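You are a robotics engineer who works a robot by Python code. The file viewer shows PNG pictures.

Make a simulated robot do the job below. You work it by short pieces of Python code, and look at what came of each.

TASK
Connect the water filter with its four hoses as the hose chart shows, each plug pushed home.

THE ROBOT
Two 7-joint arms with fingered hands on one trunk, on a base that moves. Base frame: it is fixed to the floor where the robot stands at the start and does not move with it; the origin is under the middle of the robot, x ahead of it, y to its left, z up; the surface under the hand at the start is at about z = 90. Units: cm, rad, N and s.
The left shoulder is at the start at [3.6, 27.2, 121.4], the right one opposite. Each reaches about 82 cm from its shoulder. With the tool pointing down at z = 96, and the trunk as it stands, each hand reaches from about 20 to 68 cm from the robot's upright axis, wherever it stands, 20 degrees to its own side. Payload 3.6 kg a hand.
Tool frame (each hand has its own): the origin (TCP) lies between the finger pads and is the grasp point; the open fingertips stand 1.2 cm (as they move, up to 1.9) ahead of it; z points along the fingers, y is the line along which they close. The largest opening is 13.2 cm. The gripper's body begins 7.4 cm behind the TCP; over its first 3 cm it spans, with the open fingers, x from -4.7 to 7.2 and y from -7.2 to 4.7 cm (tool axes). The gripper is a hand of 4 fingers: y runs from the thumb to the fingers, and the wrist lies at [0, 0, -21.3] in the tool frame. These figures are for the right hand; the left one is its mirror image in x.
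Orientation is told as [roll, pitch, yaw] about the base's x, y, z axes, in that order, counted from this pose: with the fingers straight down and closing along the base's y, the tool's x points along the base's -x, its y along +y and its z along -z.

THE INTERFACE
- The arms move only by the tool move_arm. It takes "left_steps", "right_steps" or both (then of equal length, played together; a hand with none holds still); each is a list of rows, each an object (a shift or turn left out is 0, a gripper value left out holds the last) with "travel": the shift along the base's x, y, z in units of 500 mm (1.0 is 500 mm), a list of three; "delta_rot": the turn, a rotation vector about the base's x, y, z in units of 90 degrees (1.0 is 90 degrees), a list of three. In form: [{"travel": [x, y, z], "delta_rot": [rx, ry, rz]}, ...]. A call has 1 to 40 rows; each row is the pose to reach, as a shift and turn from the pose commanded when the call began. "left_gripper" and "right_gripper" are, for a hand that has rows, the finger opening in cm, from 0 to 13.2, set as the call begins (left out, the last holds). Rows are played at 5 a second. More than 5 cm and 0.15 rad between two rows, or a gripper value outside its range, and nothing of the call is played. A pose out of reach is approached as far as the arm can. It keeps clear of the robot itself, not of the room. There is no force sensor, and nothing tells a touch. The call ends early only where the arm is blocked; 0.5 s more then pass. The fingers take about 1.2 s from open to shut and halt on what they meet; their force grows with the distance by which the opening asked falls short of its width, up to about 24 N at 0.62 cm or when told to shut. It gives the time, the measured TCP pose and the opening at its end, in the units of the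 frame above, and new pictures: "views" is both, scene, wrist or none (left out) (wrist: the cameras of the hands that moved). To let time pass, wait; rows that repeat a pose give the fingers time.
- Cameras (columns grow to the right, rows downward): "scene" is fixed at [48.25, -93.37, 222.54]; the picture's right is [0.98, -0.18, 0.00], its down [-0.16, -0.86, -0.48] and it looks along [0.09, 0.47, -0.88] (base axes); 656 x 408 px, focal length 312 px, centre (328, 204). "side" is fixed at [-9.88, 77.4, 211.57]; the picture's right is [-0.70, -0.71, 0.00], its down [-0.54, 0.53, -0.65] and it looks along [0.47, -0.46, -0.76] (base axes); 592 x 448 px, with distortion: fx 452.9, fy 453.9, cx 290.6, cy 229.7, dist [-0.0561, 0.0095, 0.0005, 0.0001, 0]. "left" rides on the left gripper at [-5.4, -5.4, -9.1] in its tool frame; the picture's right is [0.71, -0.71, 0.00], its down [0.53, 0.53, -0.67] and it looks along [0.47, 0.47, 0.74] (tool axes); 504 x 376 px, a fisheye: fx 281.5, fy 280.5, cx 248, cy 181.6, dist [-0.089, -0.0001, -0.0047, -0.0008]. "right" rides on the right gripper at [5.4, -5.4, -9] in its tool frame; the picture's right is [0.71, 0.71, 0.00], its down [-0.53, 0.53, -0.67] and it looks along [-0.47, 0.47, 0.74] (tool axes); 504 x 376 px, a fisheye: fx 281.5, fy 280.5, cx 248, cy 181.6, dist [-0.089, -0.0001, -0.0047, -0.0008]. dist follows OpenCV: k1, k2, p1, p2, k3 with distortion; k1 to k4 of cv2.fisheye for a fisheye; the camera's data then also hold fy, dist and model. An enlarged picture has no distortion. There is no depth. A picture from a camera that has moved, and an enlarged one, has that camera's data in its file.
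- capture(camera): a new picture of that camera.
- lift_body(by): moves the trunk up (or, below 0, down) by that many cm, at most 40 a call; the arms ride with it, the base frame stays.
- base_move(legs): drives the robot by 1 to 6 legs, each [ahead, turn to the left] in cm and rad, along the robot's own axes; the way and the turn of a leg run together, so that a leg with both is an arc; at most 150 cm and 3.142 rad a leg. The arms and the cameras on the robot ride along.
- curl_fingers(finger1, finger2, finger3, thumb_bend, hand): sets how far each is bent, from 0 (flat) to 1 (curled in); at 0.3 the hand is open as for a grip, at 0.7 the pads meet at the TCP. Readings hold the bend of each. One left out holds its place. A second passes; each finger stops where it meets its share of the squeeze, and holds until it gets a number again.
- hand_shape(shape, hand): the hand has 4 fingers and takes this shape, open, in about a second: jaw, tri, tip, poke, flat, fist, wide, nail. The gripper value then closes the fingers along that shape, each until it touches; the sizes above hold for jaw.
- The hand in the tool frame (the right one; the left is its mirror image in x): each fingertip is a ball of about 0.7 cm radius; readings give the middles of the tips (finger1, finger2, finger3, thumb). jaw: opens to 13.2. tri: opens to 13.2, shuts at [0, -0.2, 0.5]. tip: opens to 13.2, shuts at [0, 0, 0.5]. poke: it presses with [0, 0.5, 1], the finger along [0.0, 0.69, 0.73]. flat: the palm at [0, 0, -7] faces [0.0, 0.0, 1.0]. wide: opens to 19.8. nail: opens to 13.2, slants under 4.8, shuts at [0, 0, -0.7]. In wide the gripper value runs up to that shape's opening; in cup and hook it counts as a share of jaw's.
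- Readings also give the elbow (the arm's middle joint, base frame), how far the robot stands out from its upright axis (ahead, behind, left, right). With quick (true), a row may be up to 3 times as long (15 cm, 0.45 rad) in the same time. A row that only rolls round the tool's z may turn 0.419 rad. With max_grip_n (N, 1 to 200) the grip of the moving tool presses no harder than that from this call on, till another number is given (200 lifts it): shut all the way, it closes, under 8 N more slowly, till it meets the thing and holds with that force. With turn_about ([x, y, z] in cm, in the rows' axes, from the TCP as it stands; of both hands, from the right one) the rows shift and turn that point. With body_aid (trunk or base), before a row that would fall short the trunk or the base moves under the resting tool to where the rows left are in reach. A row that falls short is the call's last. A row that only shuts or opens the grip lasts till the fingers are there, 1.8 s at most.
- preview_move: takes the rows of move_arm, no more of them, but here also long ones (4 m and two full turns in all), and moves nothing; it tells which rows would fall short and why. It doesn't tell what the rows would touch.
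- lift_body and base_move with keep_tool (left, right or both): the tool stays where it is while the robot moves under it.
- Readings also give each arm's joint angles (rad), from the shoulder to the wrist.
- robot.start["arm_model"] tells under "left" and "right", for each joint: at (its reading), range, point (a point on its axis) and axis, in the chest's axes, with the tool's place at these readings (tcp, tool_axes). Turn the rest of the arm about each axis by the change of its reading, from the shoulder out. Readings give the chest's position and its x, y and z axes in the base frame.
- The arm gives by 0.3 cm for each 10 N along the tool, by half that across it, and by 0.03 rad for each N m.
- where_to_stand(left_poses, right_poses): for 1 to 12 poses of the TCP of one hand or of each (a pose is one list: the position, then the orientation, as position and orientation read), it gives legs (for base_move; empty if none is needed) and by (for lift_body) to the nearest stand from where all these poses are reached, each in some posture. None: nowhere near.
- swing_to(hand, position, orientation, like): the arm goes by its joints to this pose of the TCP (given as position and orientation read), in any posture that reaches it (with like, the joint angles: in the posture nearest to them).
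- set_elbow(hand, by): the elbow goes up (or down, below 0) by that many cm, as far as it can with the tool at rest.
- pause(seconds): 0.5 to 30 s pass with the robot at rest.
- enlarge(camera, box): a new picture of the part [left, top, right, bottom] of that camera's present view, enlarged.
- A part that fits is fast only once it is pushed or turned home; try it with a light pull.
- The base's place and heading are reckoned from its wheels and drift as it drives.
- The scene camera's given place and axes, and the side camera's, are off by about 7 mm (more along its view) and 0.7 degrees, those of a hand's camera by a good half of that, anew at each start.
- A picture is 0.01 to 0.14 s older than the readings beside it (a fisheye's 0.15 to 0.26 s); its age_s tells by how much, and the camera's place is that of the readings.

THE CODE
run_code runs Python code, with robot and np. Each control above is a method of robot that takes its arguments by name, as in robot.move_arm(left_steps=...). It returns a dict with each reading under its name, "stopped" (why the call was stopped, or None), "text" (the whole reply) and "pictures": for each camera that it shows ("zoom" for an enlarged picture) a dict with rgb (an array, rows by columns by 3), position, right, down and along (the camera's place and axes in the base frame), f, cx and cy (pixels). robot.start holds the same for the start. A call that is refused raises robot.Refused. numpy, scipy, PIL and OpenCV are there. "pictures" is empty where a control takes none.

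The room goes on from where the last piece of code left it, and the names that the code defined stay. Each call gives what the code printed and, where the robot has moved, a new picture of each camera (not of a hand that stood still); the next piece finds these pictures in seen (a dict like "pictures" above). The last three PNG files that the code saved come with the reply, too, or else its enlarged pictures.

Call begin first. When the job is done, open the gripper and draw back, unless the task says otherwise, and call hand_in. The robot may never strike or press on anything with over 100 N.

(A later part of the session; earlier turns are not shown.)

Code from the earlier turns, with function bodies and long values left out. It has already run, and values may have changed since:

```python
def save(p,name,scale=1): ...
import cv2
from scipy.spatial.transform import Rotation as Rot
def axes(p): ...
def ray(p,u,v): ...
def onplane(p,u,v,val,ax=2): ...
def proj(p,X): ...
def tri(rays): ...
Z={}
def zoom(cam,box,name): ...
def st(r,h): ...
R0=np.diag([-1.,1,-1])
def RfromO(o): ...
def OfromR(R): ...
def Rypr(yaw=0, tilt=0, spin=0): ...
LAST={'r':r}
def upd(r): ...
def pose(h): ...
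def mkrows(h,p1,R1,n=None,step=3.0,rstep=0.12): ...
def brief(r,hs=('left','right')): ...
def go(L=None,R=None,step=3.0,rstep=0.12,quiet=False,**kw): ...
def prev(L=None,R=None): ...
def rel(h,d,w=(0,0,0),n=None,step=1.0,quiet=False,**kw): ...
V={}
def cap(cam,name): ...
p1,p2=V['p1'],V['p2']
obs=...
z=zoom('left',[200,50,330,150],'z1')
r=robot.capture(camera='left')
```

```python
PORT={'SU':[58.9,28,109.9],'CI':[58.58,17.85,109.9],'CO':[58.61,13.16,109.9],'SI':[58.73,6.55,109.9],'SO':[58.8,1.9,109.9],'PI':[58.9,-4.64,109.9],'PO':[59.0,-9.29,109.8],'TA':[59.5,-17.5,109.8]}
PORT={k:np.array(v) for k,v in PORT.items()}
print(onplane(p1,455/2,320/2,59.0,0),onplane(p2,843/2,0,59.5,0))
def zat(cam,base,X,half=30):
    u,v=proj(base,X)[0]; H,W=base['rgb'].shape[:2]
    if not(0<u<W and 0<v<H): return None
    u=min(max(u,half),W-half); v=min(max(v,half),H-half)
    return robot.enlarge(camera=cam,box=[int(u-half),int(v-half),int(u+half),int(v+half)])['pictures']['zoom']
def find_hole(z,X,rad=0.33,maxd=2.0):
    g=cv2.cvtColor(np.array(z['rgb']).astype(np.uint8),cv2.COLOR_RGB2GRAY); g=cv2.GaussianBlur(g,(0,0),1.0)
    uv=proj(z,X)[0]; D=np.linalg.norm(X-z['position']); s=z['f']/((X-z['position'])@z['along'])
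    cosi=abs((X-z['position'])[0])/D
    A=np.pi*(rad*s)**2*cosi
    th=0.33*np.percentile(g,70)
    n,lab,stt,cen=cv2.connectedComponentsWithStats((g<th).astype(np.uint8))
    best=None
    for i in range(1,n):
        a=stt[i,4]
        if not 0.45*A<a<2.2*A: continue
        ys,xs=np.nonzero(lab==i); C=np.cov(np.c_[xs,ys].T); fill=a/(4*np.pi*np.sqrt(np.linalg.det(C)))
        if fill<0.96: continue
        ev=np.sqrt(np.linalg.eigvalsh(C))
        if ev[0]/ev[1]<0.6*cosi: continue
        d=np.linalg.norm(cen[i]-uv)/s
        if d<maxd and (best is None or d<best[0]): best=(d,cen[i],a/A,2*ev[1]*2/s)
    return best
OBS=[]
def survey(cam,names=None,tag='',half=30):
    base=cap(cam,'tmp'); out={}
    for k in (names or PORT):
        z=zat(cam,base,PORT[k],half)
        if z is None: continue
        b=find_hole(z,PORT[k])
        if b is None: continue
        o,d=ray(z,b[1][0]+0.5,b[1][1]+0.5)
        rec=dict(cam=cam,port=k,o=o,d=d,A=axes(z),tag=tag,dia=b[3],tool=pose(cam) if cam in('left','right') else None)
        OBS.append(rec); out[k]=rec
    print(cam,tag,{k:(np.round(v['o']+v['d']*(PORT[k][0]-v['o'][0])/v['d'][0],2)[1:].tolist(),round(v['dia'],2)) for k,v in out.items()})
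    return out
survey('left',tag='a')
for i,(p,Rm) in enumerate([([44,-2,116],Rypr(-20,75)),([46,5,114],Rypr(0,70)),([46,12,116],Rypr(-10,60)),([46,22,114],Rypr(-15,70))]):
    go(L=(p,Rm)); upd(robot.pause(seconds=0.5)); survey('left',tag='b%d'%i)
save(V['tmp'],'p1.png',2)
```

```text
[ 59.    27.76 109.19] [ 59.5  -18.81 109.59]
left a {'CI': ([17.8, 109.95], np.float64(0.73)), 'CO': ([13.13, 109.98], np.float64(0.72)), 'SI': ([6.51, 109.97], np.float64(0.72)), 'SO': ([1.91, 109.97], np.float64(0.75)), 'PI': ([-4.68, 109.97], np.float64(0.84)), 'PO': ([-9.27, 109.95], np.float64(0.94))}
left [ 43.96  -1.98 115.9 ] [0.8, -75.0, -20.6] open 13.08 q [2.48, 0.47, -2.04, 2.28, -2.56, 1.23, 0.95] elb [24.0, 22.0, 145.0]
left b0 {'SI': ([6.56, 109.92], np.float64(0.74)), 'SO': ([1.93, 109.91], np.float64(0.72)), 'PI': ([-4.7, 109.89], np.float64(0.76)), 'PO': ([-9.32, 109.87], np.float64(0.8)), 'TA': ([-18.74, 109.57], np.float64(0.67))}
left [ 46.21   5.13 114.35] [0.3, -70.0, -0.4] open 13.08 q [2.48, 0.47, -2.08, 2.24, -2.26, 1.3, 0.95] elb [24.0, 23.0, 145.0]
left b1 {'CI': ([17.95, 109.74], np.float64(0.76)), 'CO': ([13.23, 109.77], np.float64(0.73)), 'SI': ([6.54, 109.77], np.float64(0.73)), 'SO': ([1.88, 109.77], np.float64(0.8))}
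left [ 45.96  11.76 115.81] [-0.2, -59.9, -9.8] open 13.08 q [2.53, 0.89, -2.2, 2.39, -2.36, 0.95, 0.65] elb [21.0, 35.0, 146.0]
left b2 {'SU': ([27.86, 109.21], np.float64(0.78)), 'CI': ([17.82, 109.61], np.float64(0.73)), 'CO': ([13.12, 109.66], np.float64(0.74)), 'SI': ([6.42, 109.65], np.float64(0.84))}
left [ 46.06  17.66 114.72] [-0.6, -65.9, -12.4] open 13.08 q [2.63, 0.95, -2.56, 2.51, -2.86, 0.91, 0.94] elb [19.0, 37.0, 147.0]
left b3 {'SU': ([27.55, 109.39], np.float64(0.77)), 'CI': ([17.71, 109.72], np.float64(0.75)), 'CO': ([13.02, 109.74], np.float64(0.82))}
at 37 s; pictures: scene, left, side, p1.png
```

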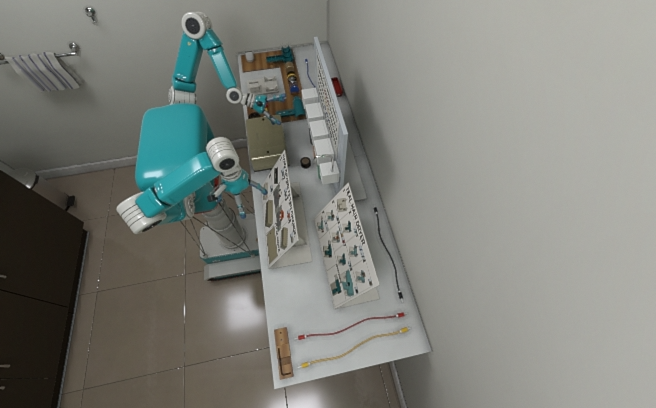

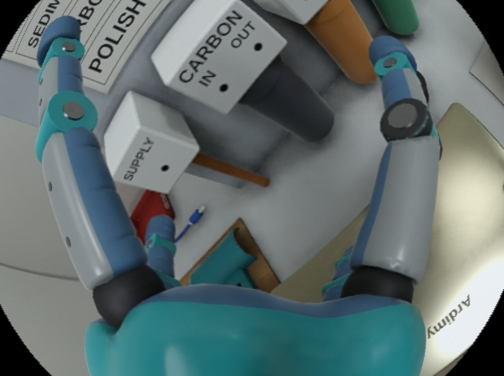

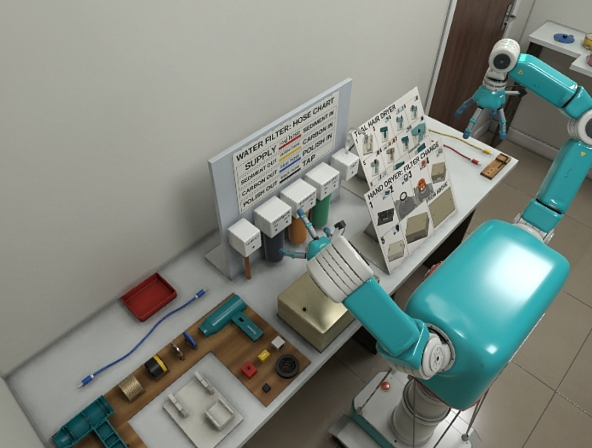

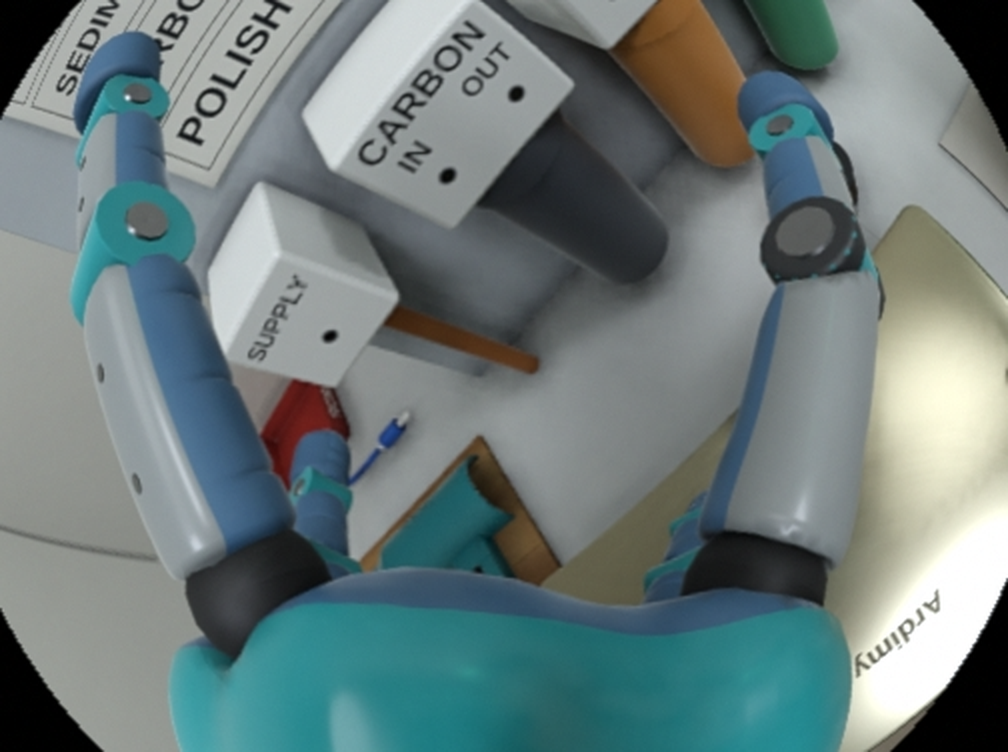

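```python
AM=robot.start['arm_model']
def rodr(a,t):
    K=np.array([[0,-a[2],a[1]],[a[2],0,-a[0]],[-a[1],a[0],0]]); return np.eye(3)+np.sin(t)*K+(1-np.cos(t))*K@K
MD={h:dict(at=np.array(AM[h]['at']),rng=np.array(AM[h]['range']),pt=np.array(AM[h]['point']),ax=np.array([np.array(a)/np.linalg.norm(a) for a in AM[h]['axis']]),tcp=np.array(AM[h]['tcp']),T=np.array(AM[h]['tool_axes']).T) for h in AM}
def chest():
    r=LAST['r']; return np.array(r['chest position'],float),np.array(r['chest axes'],float).T
def fk(h,q,ch=None):
    m=MD[h]; cp,cR=ch or chest(); Rm=cR.copy(); t=cp.copy(); P=[];A=[]
    for i in range(7):
        P.append(Rm@m['pt'][i]+t); A.append(Rm@m['ax'][i])
        Ri=rodr(m['ax'][i],q[i]-m['at'][i]); t=t+Rm@(m['pt'][i]-Ri@m['pt'][i]); Rm=Rm@Ri
    return Rm@m['tcp']+t,Rm@m['T'],np.array(P),np.array(A)
def ik(h,p,Rt,q0,ch=None,it=80,center=0.0):
    m=MD[h]; q=np.array(q0,float); lo,hi=m['rng'][:,0]+0.02,m['rng'][:,1]-0.02
    for k in range(it):
        x,Rm,P,A=fk(h,q,ch); e=np.r_[(np.array(p)-x)/25,Rot.from_matrix(Rt@Rm.T).as_rotvec()]
        J=np.r_[np.cross(A,x-P).T/25,A.T]
        w=np.ones(7)
        for _ in range(2):
            Jw=J*w; Ji=Jw.T@np.linalg.inv(Jw@Jw.T+1e-3*np.eye(6)); dq=Ji@e
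            if center and k<it-10:
                g=-(np.exp(-(hi-q)/0.3)-np.exp(-(q-lo)/0.3))*center*w
                dq=dq+(np.eye(7)-Ji@Jw)@g
            dq*=w
            w=np.where(((q>=hi)&(dq>0))|((q<=lo)&(dq<0)),0,w)
        s=min(1,0.4/(np.abs(dq).max()+1e-9)); q=np.clip(q+dq*s,lo,hi)
        if not center and np.linalg.norm(e)<1e-3: break
    x,Rm,P,A=fk(h,q,ch); err=np.linalg.norm(np.r_[(np.array(p)-x),25*Rot.from_matrix(Rt@Rm.T).as_rotvec()])
    return q,err,min((q-lo).min(),(hi-q).min()),P
def iks(h,p,Rt,ch=None,n=14,show=4):
    rng=np.random.default_rng(0); m=MD[h]; out=[]
    for i in range(n):
        q,err,mar,P=ik(h,p,Rt,rng.uniform(m['rng'][:,0],m['rng'][:,1]),ch,center=0.3)
        if err<0.5 and all(np.abs(q-o[0]).max()>0.4 for o in out): out.append((q,mar,P[3],P[5]))
    out.sort(key=lambda o:-o[1])
    for o in out[:show]: print('  ',h,o[0],'margin %.2f'%o[1],'elbow',np.round(o[2]),'wrist',np.round(o[3]))
    if not out and show: print('  ',h,'none')
    return out
for h in ('left','right'):
    x,Rm,P,A=fk(h,LAST['r'][h+'_joint angles']); print(x,pose(h)[0],np.degrees(OfromR(Rm)),np.degrees(OfromR(pose(h)[1])),P[3],LAST['r'][h+'_elbow'])
print(chest())
for h,y in(('left',18),('right',-9)):
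  for spin in (0,180):
    print(h,spin); iks(h,[56,y,110],Rypr(0,38,spin))
print(LAST['r']['text'])
```

```text
[ 46.01  17.84 114.98] [ 46.06  17.71 114.74] [ -0.6  -65.88 -12.39] [ -0.57 -65.95 -12.38] [ 18.79  37.64 146.74] [18.61, 37.41, 146.61]
[ 30.09 -37.68 135.06] [ 30.09 -37.75 134.9 ] [ 0.04 -0.04 -0.13] [-0.06  0.06 -0.06] [  4.45 -44.42 144.68] [4.46, -44.34, 144.66]
(array([  0.46,   0.01, 117.81]), array([[ 1.  ,  0.  ,  0.02],
       [ 0.  ,  1.  , -0.  ],
       [-0.02,  0.  ,  1.  ]]))
left 0
   left [ 1.74  1.01 -1.46  1.88 -1.94  1.25 -0.23] margin 0.62 elbow [ 30.  44. 129.] wrist [ 43.  18. 127.]
   left [ 1.05 -0.38  0.4   1.85  2.58  1.96 -1.81] margin 0.00 elbow [ 27.  13. 103.] wrist [ 43.  18. 127.]
left 180
   left [ 1.83  1.02 -1.59  1.88  1.24 -1.17 -0.2 ] margin 0.62 elbow [ 29.  43. 132.] wrist [ 43.  18. 127.]
   left [ 1.38  0.9  -0.97  1.87 -2.12  1.56  2.76] margin 0.23 elbow [ 31.  44. 120.] wrist [ 43.  18. 127.]
right 0
   right [ 1.92  0.76 -1.62  1.74  1.28 -1.2  -0.08] margin 0.75 elbow [ 32. -35. 133.] wrist [ 43.  -9. 127.]
right 180
   right [ 1.88  0.76 -1.57  1.74 -1.89  1.24 -0.09] margin 0.75 elbow [ 32. -36. 132.] wrist [ 43.  -9. 127.]
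   right [ 1.04 -0.38  0.14  1.71  2.64  1.96 -1.5 ] margin 0.00 elbow [ 26. -12. 103.] wrist [ 43.  -9. 127.]
clock: 37.4
left_position: [46.06, 17.71, 114.74]
left_orientation: [-0.01, -1.151, -0.216]
left_opening: 13.08
left_shape: tip
left_bend: [0.05, 0.3, 0.08, 0.3]
left_fingertips: [[-9.65, 0.02, -0.97], [0.04, 7.22, 0.56], [9.32, 0.0, -0.65], [-0.05, -7.33, 0.53]]
left_joint angles: [2.627, 0.948, -2.559, 2.512, -2.857, 0.906, 0.937]
left_elbow: [18.61, 37.41, 146.61]
right_position: [30.09, -37.75, 134.9]
right_orientation: [-0.001, 0.001, -0.001]
right_opening: 13.2
right_shape: jaw
right_bend: [0.3, 0.3, 0.3, 0.3]
right_fingertips: [[7.23, -0.02, 0.56], [-0.01, 7.22, 0.49], [-7.2, -0.01, 0.52], [-0.02, -7.35, 0.52]]
right_joint angles: [0.061, 2.559, 0.401, 1.482, -0.545, 1.899, 1.887]
right_elbow: [4.46, -44.34, 144.66]
trunk travel left (down, up): [-45.5, 22.1]
robot x, y, heading: [-0.5, 0.27, 0.001]
stands out: [50.0, 25.0, 44.6, 51.8]
chest position: [0.46, 0.01, 117.81]
chest axes: [[0.9998, 0.0, -0.02], [0.0, 1.0, 0.0001], [0.02, -0.0001, 0.9998]]
at 37 s; pictures: none, as the robot has not moved
```

```python
go(L=([46,14,122],Rypr(0,50)))
r=upd(robot.set_elbow(hand='left',by=-10)); brief(r,['left'])
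for i,(p,Rm) in enumerate([([49,14,117],Rypr(0,55,0)),([48,14,118],Rypr(0,55,45)),([48,14,119],Rypr(0,50,90)),([48,14,119],Rypr(0,45,135)),([48,10,119],Rypr(10,45,150)),([48,14,119],Rypr(0,50,45)),([48,12,119],Rypr(0,60,-45))]):
    go(L=(p,Rm)); upd(robot.pause(seconds=0.5)); survey('left',tag='c%d'%i)
    if i in (3,6): save(V['tmp'],'p%d.png'%i,2)
```

```text
left [ 46.04  13.91 122.27] [0.1, -49.8, -0.3] open 13.08 q [2.88, 0.82, -2.39, 2.18, -1.61, 0.69, 0.18] elb [13.0, 33.0, 151.0]
left [ 45.92  13.75 122.17] [0.1, -50.0, -0.3] open 13.08 q [2.24, 1.08, -1.61, 2.2, -1.8, 1.32, 0.09] elb [23.0, 42.0, 141.0]
left [ 49.18  14.38 117.05] [0.0, -54.8, -0.1] open 13.08 q [2.11, 1.03, -1.69, 2.24, -2.11, 1.3, 0.24] elb [26.0, 42.0, 138.0]
left c0 {'SU': ([28.15, 108.82], np.float64(0.76)), 'CI': ([17.92, 109.47], np.float64(0.73)), 'CO': ([13.2, 109.57], np.float64(0.76)), 'SI': ([6.5, 109.59], np.float64(0.91))}
left [ 47.94  13.91 117.75] [-44.9, -35.2, 60.2] open 13.08 q [2.02, 1.03, -1.53, 2.25, -2.08, 1.41, 0.98] elb [27.0, 42.0, 136.0]
left c1 {'SU': ([27.71, 108.97], np.float64(0.86)), 'CI': ([17.82, 109.68], np.float64(0.74)), 'CO': ([13.19, 109.76], np.float64(0.72)), 'SI': ([6.57, 109.78], np.float64(0.76)), 'SO': ([2.02, 109.75], np.float64(0.63)), 'PI': ([-4.63, 109.81], np.float64(0.95))}
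left [ 48.11  13.91 118.99] [-50.3, -0.2, 90.1] open 13.08 q [1.95, 1.03, -1.38, 2.18, -1.97, 1.46, 1.63] elb [28.0, 42.0, 135.0]
left c2 {'CI': ([18.05, 109.99], np.float64(0.82)), 'CO': ([13.44, 110.06], np.float64(0.75)), 'SI': ([6.83, 110.05], np.float64(0.72)), 'SO': ([2.25, 110.06], np.float64(0.74)), 'PI': ([-4.31, 110.08], np.float64(0.74))}
left [ 47.99  14.18 118.93] [-35.1, 30.0, 125.6] open 13.08 q [1.9, 1.02, -1.3, 2.12, -1.87, 1.5, 2.34] elb [28.0, 42.0, 134.0]
left c3 {'CI': ([18.27, 109.87], np.float64(0.88)), 'CO': ([13.65, 109.92], np.float64(0.79)), 'SI': ([7.04, 109.93], np.float64(0.73)), 'SO': ([2.46, 109.94], np.float64(0.72)), 'PI': ([-4.08, 109.97], np.float64(0.71)), 'PO': ([-8.66, 109.95], np.float64(0.72))}
left [ 47.98   9.93 118.96] [-26.5, 37.7, 151.0] open 13.08 q [1.95, 0.8, -1.3, 1.98, -1.87, 1.68, 2.79] elb [31.0, 36.0, 134.0]
left c4 {'CI': ([18.43, 109.83], np.float64(0.94)), 'CO': ([13.79, 109.86], np.float64(0.83)), 'SI': ([7.16, 109.85], np.float64(0.74)), 'SO': ([2.56, 109.85], np.float64(0.73)), 'PI': ([-4.01, 109.85], np.float64(0.71)), 'PO': ([-8.6, 109.83], np.float64(0.72))}
left [ 48.03  13.91 119.11] [-40.1, -32.7, 56.8] open 13.08 q [2.04, 1.05, -1.5, 2.19, -1.94, 1.38, 0.87] elb [27.0, 42.0, 137.0]
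left c5 {'SU': ([27.62, 109.11], np.float64(0.87)), 'CI': ([17.73, 109.97], np.float64(0.74)), 'CO': ([13.12, 110.08], np.float64(0.72)), 'SI': ([6.54, 110.11], np.float64(0.75)), 'SO': ([1.97, 110.15], np.float64(0.8)), 'PI': ([-4.56, 110.21], np.float64(0.87))}
left [ 47.96  12.11 118.84] [51.3, -37.6, -64.1] open 13.08 q [2.25, 0.96, -1.77, 2.27, -2.14, 1.31, -0.42] elb [25.0, 39.0, 141.0]
left c6 {'SU': ([28.24, 108.97], np.float64(0.72)), 'CI': ([18.06, 109.38], np.float64(0.74)), 'CO': ([13.34, 109.43], np.float64(0.78)), 'SI': ([6.64, 109.45], np.float64(0.91))}
at 59 s; pictures: scene, left, side, p3.png, p6.png
```

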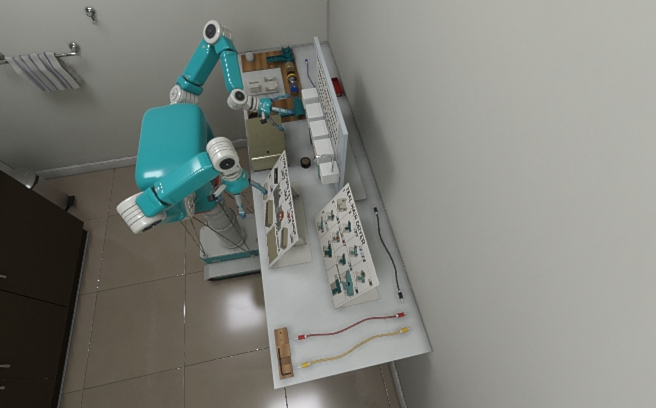

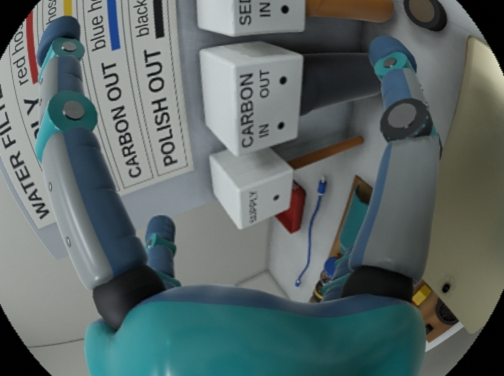

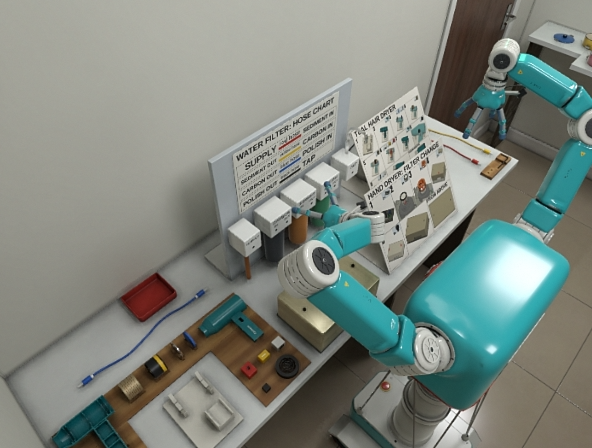

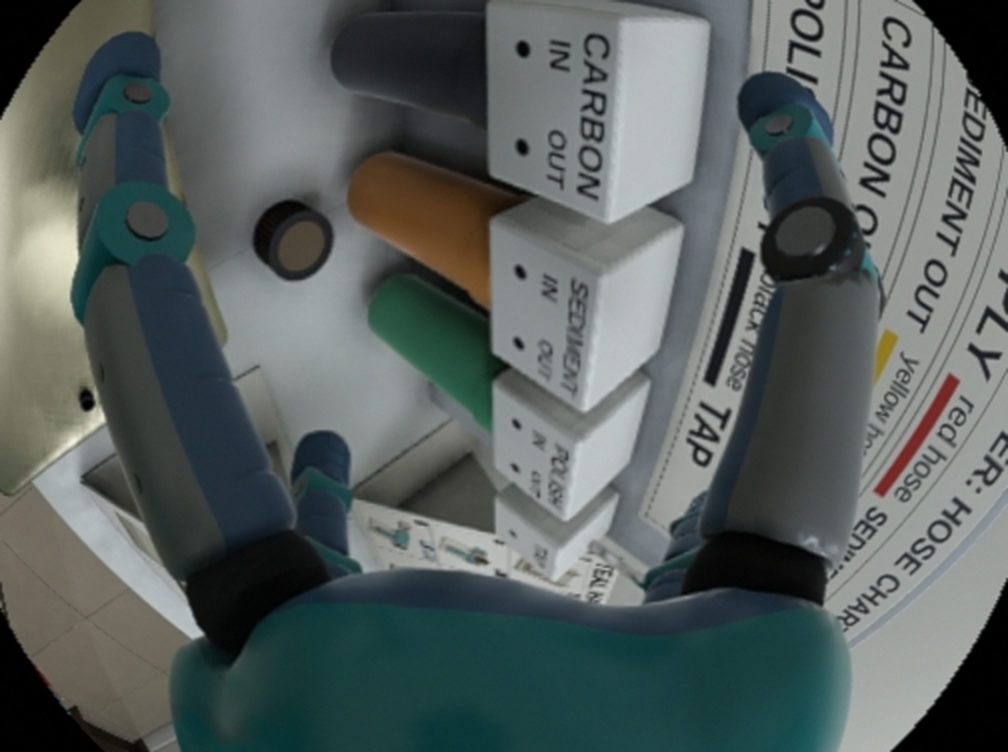

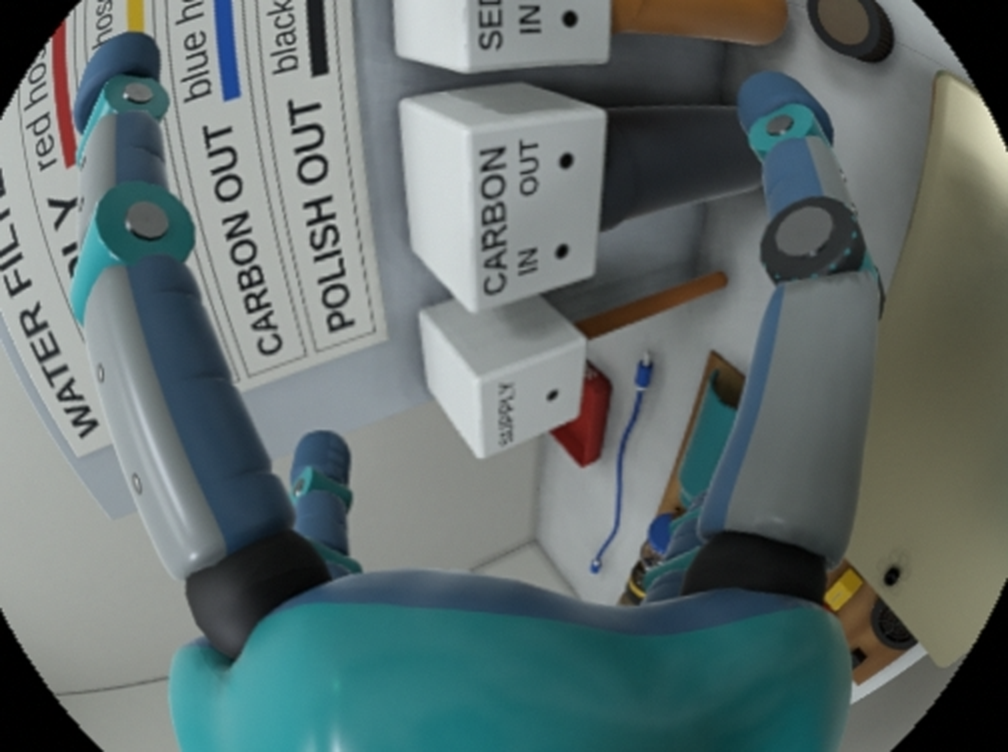

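```python
from scipy.optimize import least_squares
NAMES=list(PORT)
CAL={c:np.zeros(6) for c in('left','right','side','scene')}
def bundle(OBS,cams):
    tags=sorted({(o['cam'],o['tag']) for o in OBS}); nc=len(cams)
    def res(x):
        P=x[:24].reshape(8,3); C=x[24:24+6*nc].reshape(nc,6); T=x[24+6*nc:].reshape(-1,6); out=[]
        for o in OBS:
            c=C[cams.index(o['cam'])]+T[tags.index((o['cam'],o['tag']))]
            A=o['A']; oo=o['o']+c[:3]@A; d=Rot.from_rotvec(c[3:]).apply(A@o['d'])@A
            X=P[NAMES.index(o['port'])]; out+=list(np.cross(X-oo,d)/0.02)
        out+=list((C/np.array([.4]*3+[.007]*3)).ravel()); out+=list((T/np.array([.05]*3+[.0015]*3)).ravel())
        out+=list((P-np.array([PORT[k] for k in NAMES])).ravel()/2)
        return np.array(out)
    x0=np.r_[np.array([PORT[k] for k in NAMES]).ravel(),np.zeros(6*nc+6*len(tags))]
    s=least_squares(res,x0,loss='soft_l1',f_scale=2)
    x=s.x; P=x[:24].reshape(8,3); C=x[24:24+6*nc].reshape(nc,6); T=x[24+6*nc:].reshape(-1,6)
    rr=res(x)[:3*len(OBS)].reshape(-1,3)*0.02
    print('rms',np.sqrt((rr**2).sum(1).mean()),'max',np.linalg.norm(rr,axis=1).max())
    for k,p in zip(NAMES,P): print(k,p)
    for c,v in zip(cams,C): print(c,v[:3],np.degrees(v[3:]))
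    print('view rms',np.sqrt((T[:,:3]**2).mean()),np.degrees(np.sqrt((T[:,3:]**2).mean())))
    return P,C
P_,C_=bundle(OBS,['left'])
```

```text
rms 0.0090802668536104 max 0.050356546672230634
SU [ 57.85  27.35 109.96]
CI [ 58.08  18.04 109.99]
CO [ 58.19  13.44 110.  ]
SI [ 58.37   6.85 110.01]
SO [ 58.49   2.26 110.  ]
PI [ 58.65  -4.32 110.02]
PO [ 58.78  -8.91 110.01]
TA [ 59.15 -18.18 109.87]
left [-0.2   0.37 -0.  ] [ 0.04  0.05 -0.41]
view rms 0.036875252166738745 0.03664685348229153
at 59 s; pictures: none, as the robot has not moved
```

```python
for k,p in zip(NAMES,P_): PORT[k]=p.copy()
PORT['TA']=np.array([59.02,-18.2,110.0]); PORT['SU'][2]=110.0
CAL['left']=C_[0].copy()
def fix(p,cam):
    q=dict(p); A=axes(p); c=CAL[cam]; q['position']=np.array(p['position'])+c[:3]@A
    B=Rot.from_rotvec(c[3:]).as_matrix().T@A
    q['right'],q['down'],q['along']=B; return q
def capf(cam,name='tmp'):
    V[name]=fix(robot.capture(camera=cam)['pictures'][cam],cam); return V[name]
def zf(cam,X,half=30,name=None,base=None):
    base=base or capf(cam); z=zat(cam,base,np.array(X,float),half)
    if z is None: print('not in view'); return None
    z=fix(z,cam)
    if name: Z[name]=z; save(z,name+'.png',1.5)
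    return z
go(L=([44,22,122],Rypr(0,35,0)))
go(L=([48,46,120],Rypr(0,30,0)))
go(L=([63,48,104],Rypr(0,30,0))); upd(robot.pause(seconds=0.5))
zf('left',[66,42.5,90.7],45,'bl1')
```

```text
left [ 44.02  21.73 122.11] [-0.5, -34.8, 0.2] open 13.08 q [2.26, 1.33, -1.63, 2.14, -1.46, 1.31, -0.29] elb [19.0, 48.0, 139.0]
left [ 47.99  46.17 119.97] [0.3, -30.3, -0.1] open 13.08 q [2.04, 1.75, -1.69, 1.81, -1.39, 1.28, -1.11] elb [11.0, 56.0, 132.0]
left [ 63.08  48.16 104.08] [0.2, -29.9, -0.1] open 13.08 q [1.66, 1.29, -1.8, 1.24, -1.31, 0.85, -1.32] elb [24.0, 51.0, 128.0]
at 65 s; pictures: scene, left, side, bl1.png
```

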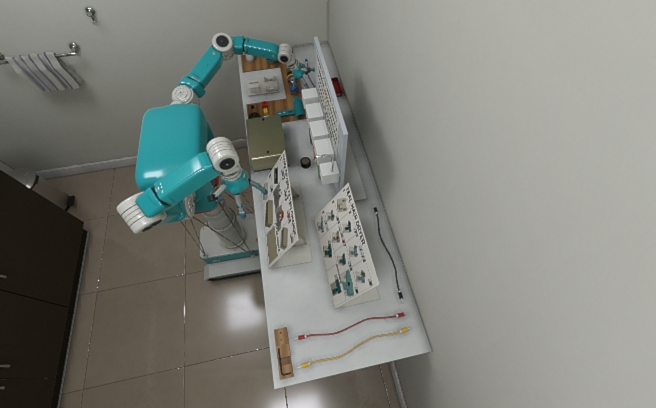

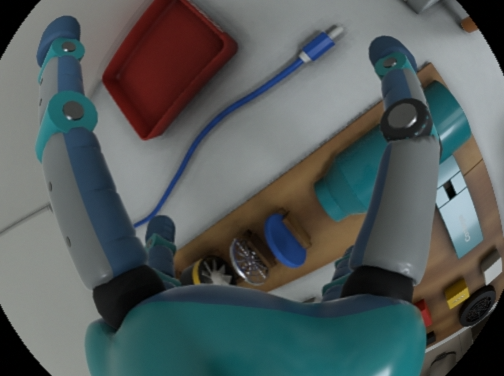

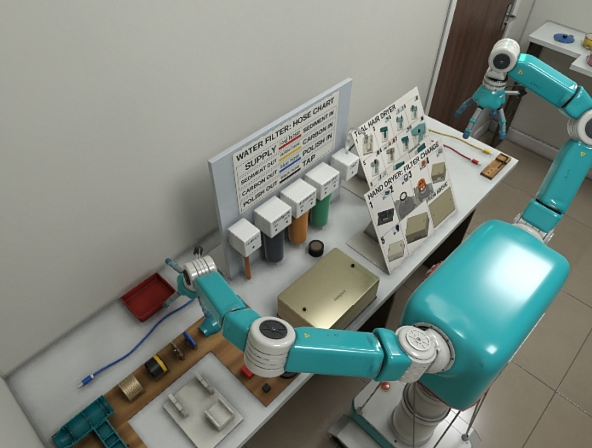

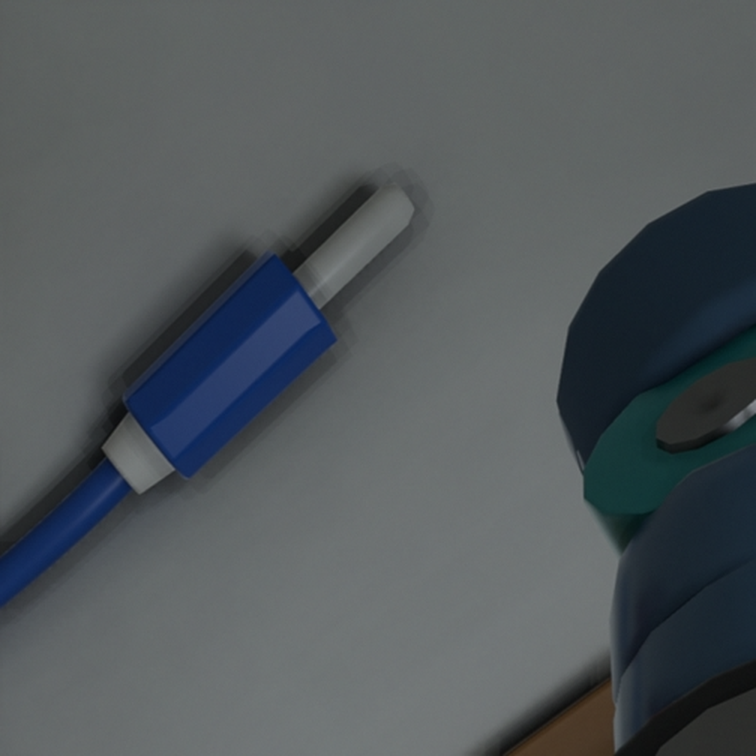

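```python
zf('left',[66.3,42.3,90.7],30,'bl1')
go(L=([64,48,101],Rypr(-70,20,0))); upd(robot.pause(seconds=0.5))
zf('left',[66.3,42.3,90.7],30,'bl2')
```

```text
left [ 63.66  47.87 101.67] [0.7, -22.3, -53.2] open 13.08 q [1.48, 0.83, -1.53, 0.17, -0.92, 1.46, -2.89] elb [33.0, 41.0, 120.0]
at 68 s; pictures: scene, left, side, bl1.png, bl2.png
```

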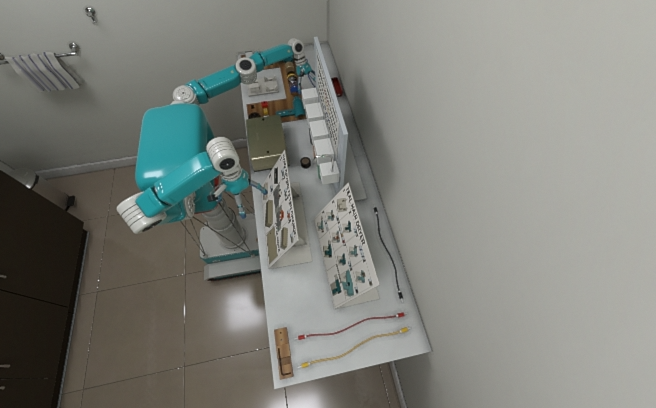

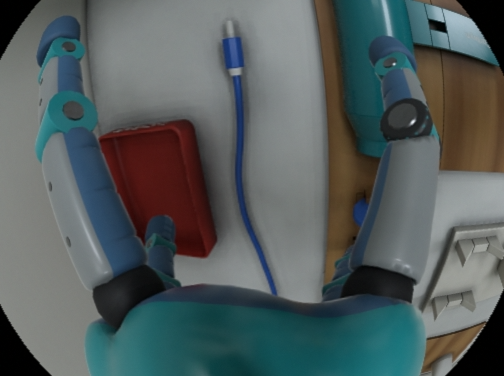

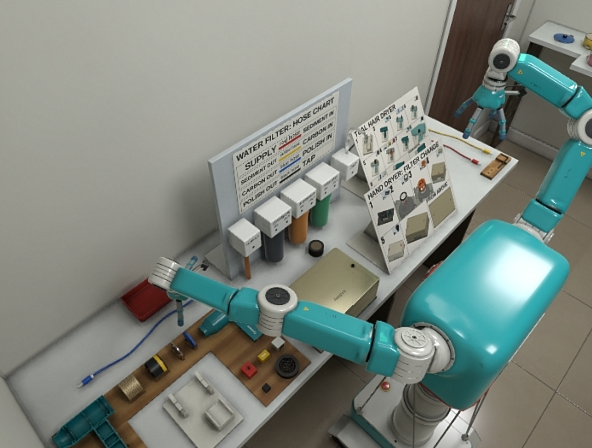

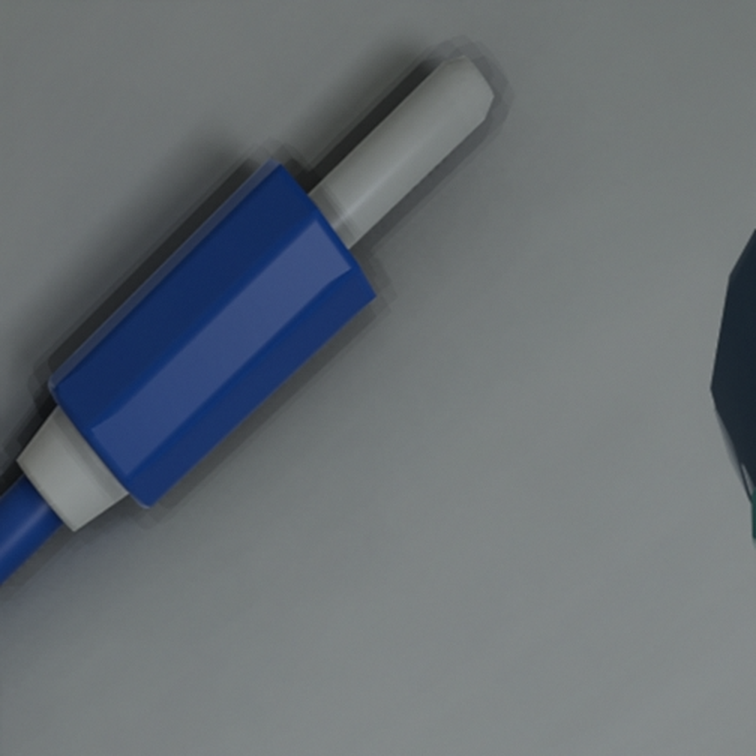

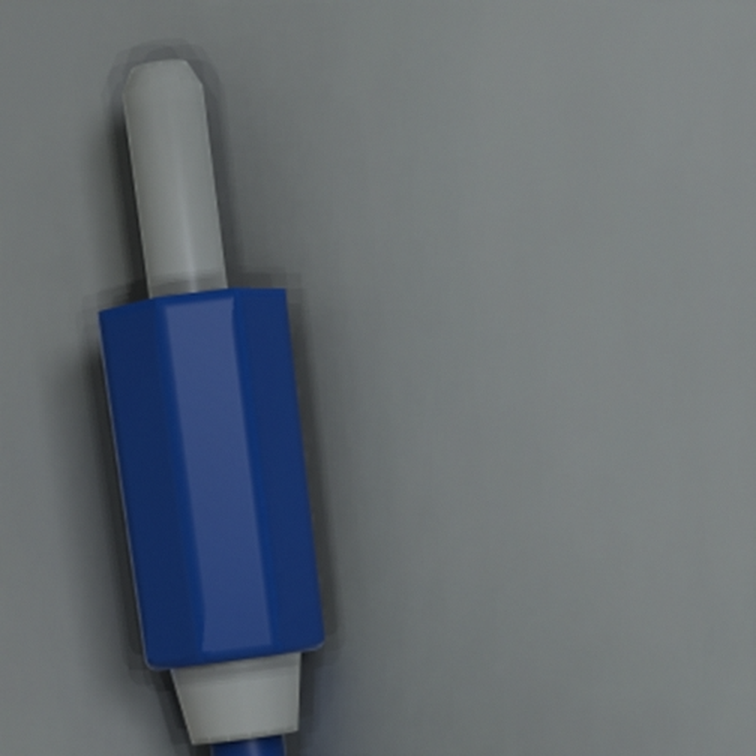

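```python
def zr(n,u,v,s=1.5): return ray(Z[n],u/s,v/s)
for nm,a,b in [('tip',(479,76),(158,64)),('collar',(47,495),(245,735)),('front mid',(328,226),(193,306)),('rear mid',(98,447),(236,655)),('topface fl',(322,229),(163,297)),('topface fr',(352,265),(233,292)),('topface rl',(93,430),(203,650))]:
    print(nm,tri([zr('bl1',*a),zr('bl2',*b)]))
def zp_(n,u,v,val,ax=2,s=1.5): return onplane(Z[n],u/s,v/s,val,ax)
for nm,a,b in [('body w',(100,314),(287,291)),('stem w',(135,190),(215,182)),('collar w',(190,740),(298,730)),('hose',(213,750),(285,745))]:
    print(nm,np.linalg.norm(zp_('bl2',*a,90.7)-zp_('bl2',*b,90.7)))
```

```text
tip (array([67.82, 39.79, 90.94]), [0.07671467139679478, 0.07671467139679178])
collar (array([67.7 , 44.56, 90.86]), [0.08831664910136612, 0.0883166491013694])
front mid (array([67.79, 41.36, 90.77]), [0.055380171747957355, 0.055380171747969935])
rear mid (array([67.7 , 43.94, 90.87]), [0.08938665355953575, 0.08938665355953096])
topface fl (array([67.48, 41.48, 92.33]), [0.09513895485551617, 0.09513895485551799])
topface fr (array([67.26, 41.4 , 91.36]), [0.08638983476636701, 0.08638983476635866])
topface rl (array([67.69, 43.87, 91.69]), [0.08326777848164893, 0.0832677784816423])
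body w 1.581857387183498
stem w 0.6653550029320987
collar w 0.9702473429202013
hose 0.6460333026179674
at 68 s; pictures: none, as the robot has not moved
```

```python
go(L=([58,48,112],Rypr(-10,25,0)))
go(L=([42,42,125],Rypr(0,30,0)))
for i in range(2): r=upd(robot.curl_fingers(finger1=0,finger3=1.0,hand='left'))
for i in range(2): r=upd(robot.curl_fingers(finger2=0.58,thumb_bend=0.58,hand='left'))
st(r,'left')
r=go(L=([42,42,125],Rypr(0,40,0))); st(r,'left')
zf('scene',[40,42,128],25,'hs')
zf('side',[58,-20,118],35,'ta1')
zf('scene',[58,-20,118],30,'ta2')
```

```text
left [ 57.92  47.86 112.13] [0.4, -24.9, -10.4] open 13.08 q [1.8, 1.44, -1.73, 1.33, -1.22, 1.13, -1.55] elb [20.0, 52.0, 131.0]
left [ 42.05  42.18 125.07] [-0.2, -29.9, 0.1] open 13.08 q [2.13, 1.8, -1.53, 1.95, -1.32, 1.49, -0.97] elb [9.0, 56.0, 133.0]
left pos [ 42.02  42.2  125.11] ori [-0.003, -0.521, -0.001] open 8.86 bend [0.0, 0.57, 1.0, 0.57] stopped None
   tips [[-9.74, 0.09, -1.06], [-0.01, 2.8, 0.61], [-1.71, -0.04, -3.89], [-0.02, -2.81, 0.49]]
left [ 41.89  41.81 124.87] [-0.2, -40.2, -0.1] open 8.86 q [2.11, 1.91, -1.52, 2.1, -1.44, 1.33, -0.91] elb [6.0, 57.0, 131.0]
left pos [ 41.89  41.81 124.87] ori [-0.003, -0.702, -0.001] open 8.86 bend [0.0, 0.57, 1.0, 0.57] stopped None
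   tips [[-9.78, 0.0, -1.16], [-0.01, 2.8, 0.61], [-1.71, -0.04, -3.89], [-0.02, -2.81, 0.49]]
at 78 s; pictures: scene, left, side, hs.png, ta1.png, ta2.png
```

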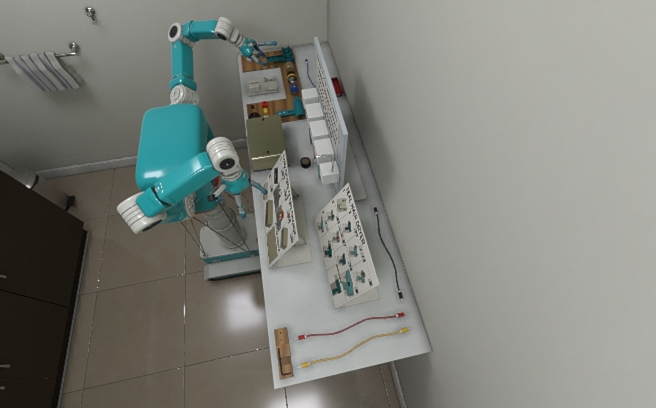

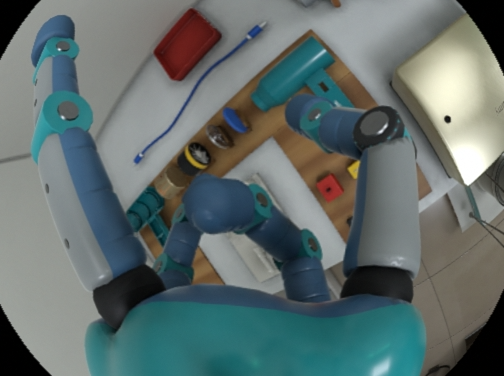

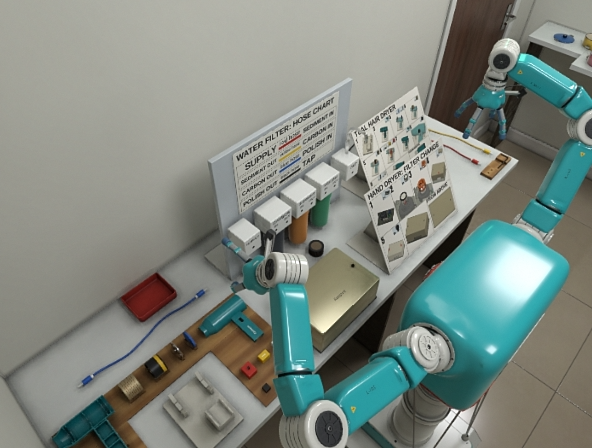

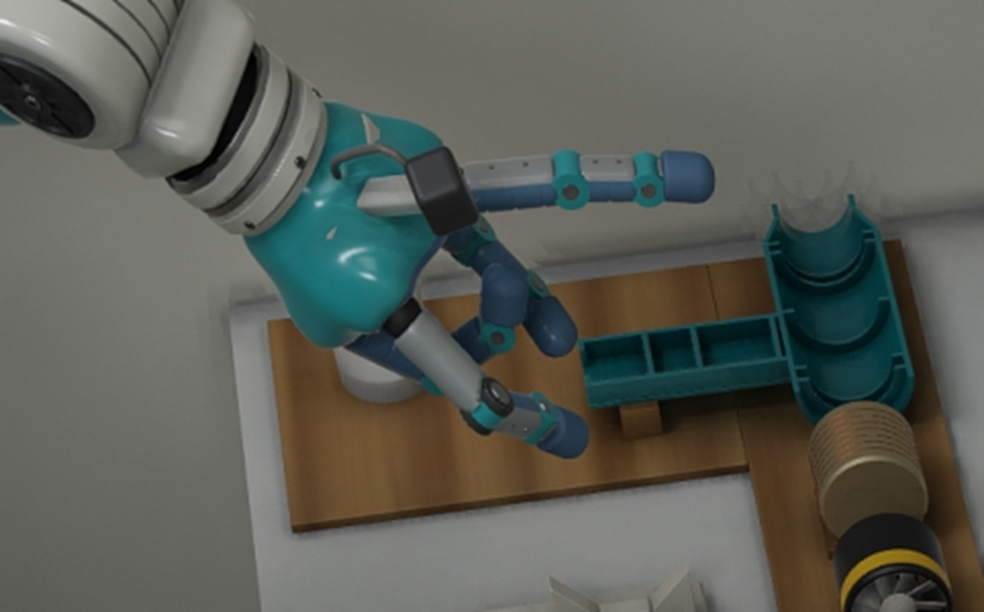

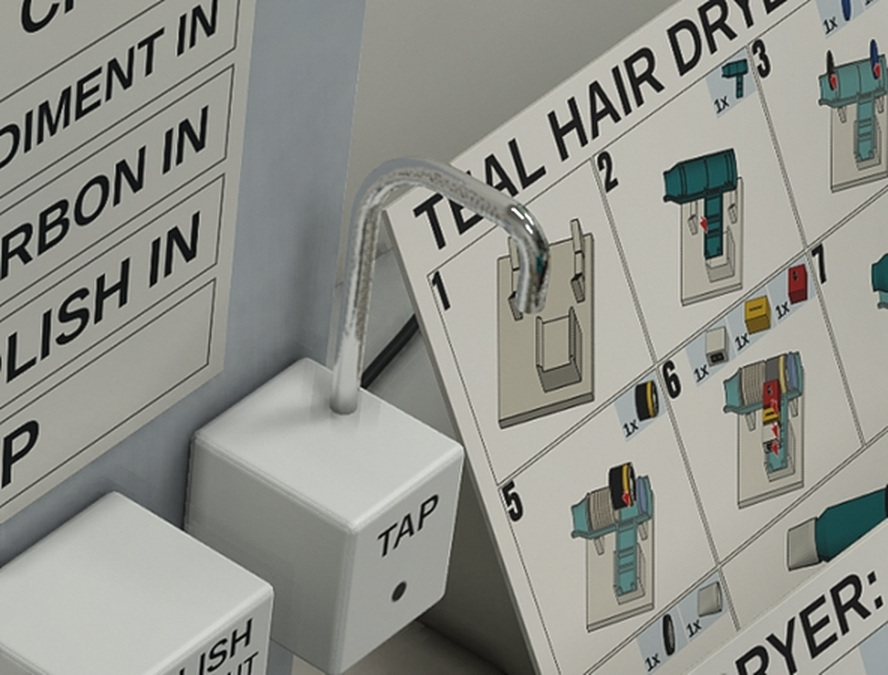

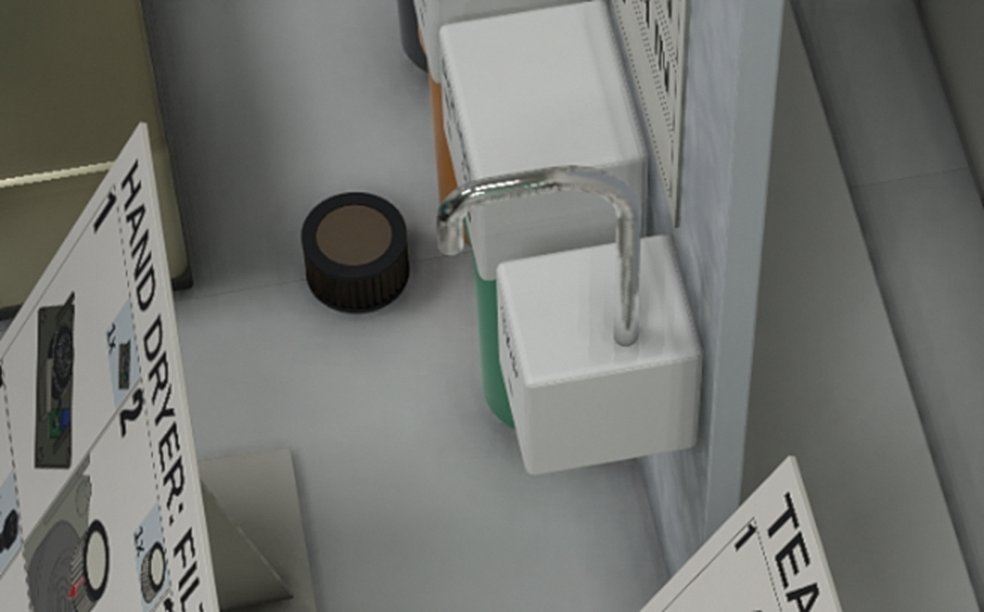

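```python
go(L=([44,40,125],Rypr(0,30,0)))
r=upd(robot.lift_body(by=15)); brief(r); print(r['chest position'],r['chest axes'])
o=iks('right',[44,-24,142],Rypr(0,30,180))
def swing(h,p,Rm,like=None):
    kw=dict(like=[float(v) for v in like]) if like is not None else {}
    r=upd(robot.swing_to(hand=h,position=[float(v) for v in p],orientation=[float(v) for v in OfromR(Rm)],**kw)); brief(r,[h]); return r
swing('right',[44,-24,142],Rypr(0,30,180),[1.88,1.0,-1.57,1.9,-1.6,1.24,-0.09])
```

```text
left [ 44.12  40.08 124.99] [0.1, -30.0, 0.0] open 8.86 q [2.15, 1.72, -1.58, 1.92, -1.34, 1.46, -0.92] elb [11.0, 55.0, 134.0]
left [ 44.07  40.2  139.94] [0.0, -30.1, 0.1] open 8.86 q [1.49, 1.64, -0.81, 1.9, -1.43, 1.62, -0.89] elb [13.0, 56.0, 145.0]
right [ 30.2  -37.67 149.79] [-0.1, 0.1, -0.1] open 13.2 q [0.01, 2.56, 0.43, 1.47, -0.55, 1.9, 1.89] elb [5.0, -44.0, 159.0]
[0.14, 0.01, 132.71] [[1.0, 0.0001, -0.0019], [-0.0001, 1.0, 0.0], [0.0019, 0.0, 1.0]]
   right [ 2.17  1.33 -1.46  1.95 -1.33  1.5  -0.48] margin 0.49 elbow [ 19. -48. 154.] wrist [ 33. -24. 160.]
   right [-0.57  2.54  1.17  1.77 -1.12  1.3  -0.65] margin 0.01 elbow [ 14. -45. 157.] wrist [ 33. -24. 160.]
   right [-0.57  2.54  1.16  1.77  2.02 -1.3   2.49] margin 0.00 elbow [ 14. -45. 157.] wrist [ 33. -24. 160.]
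right [ 44.   -24.08 141.95] [0.0, 29.7, -180.0] open 13.2 q [2.09, 1.32, -1.35, 1.94, -1.35, 1.55, -0.48] elb [20.0, -49.0, 153.0]
at 87 s; pictures: scene, right, left, side
```

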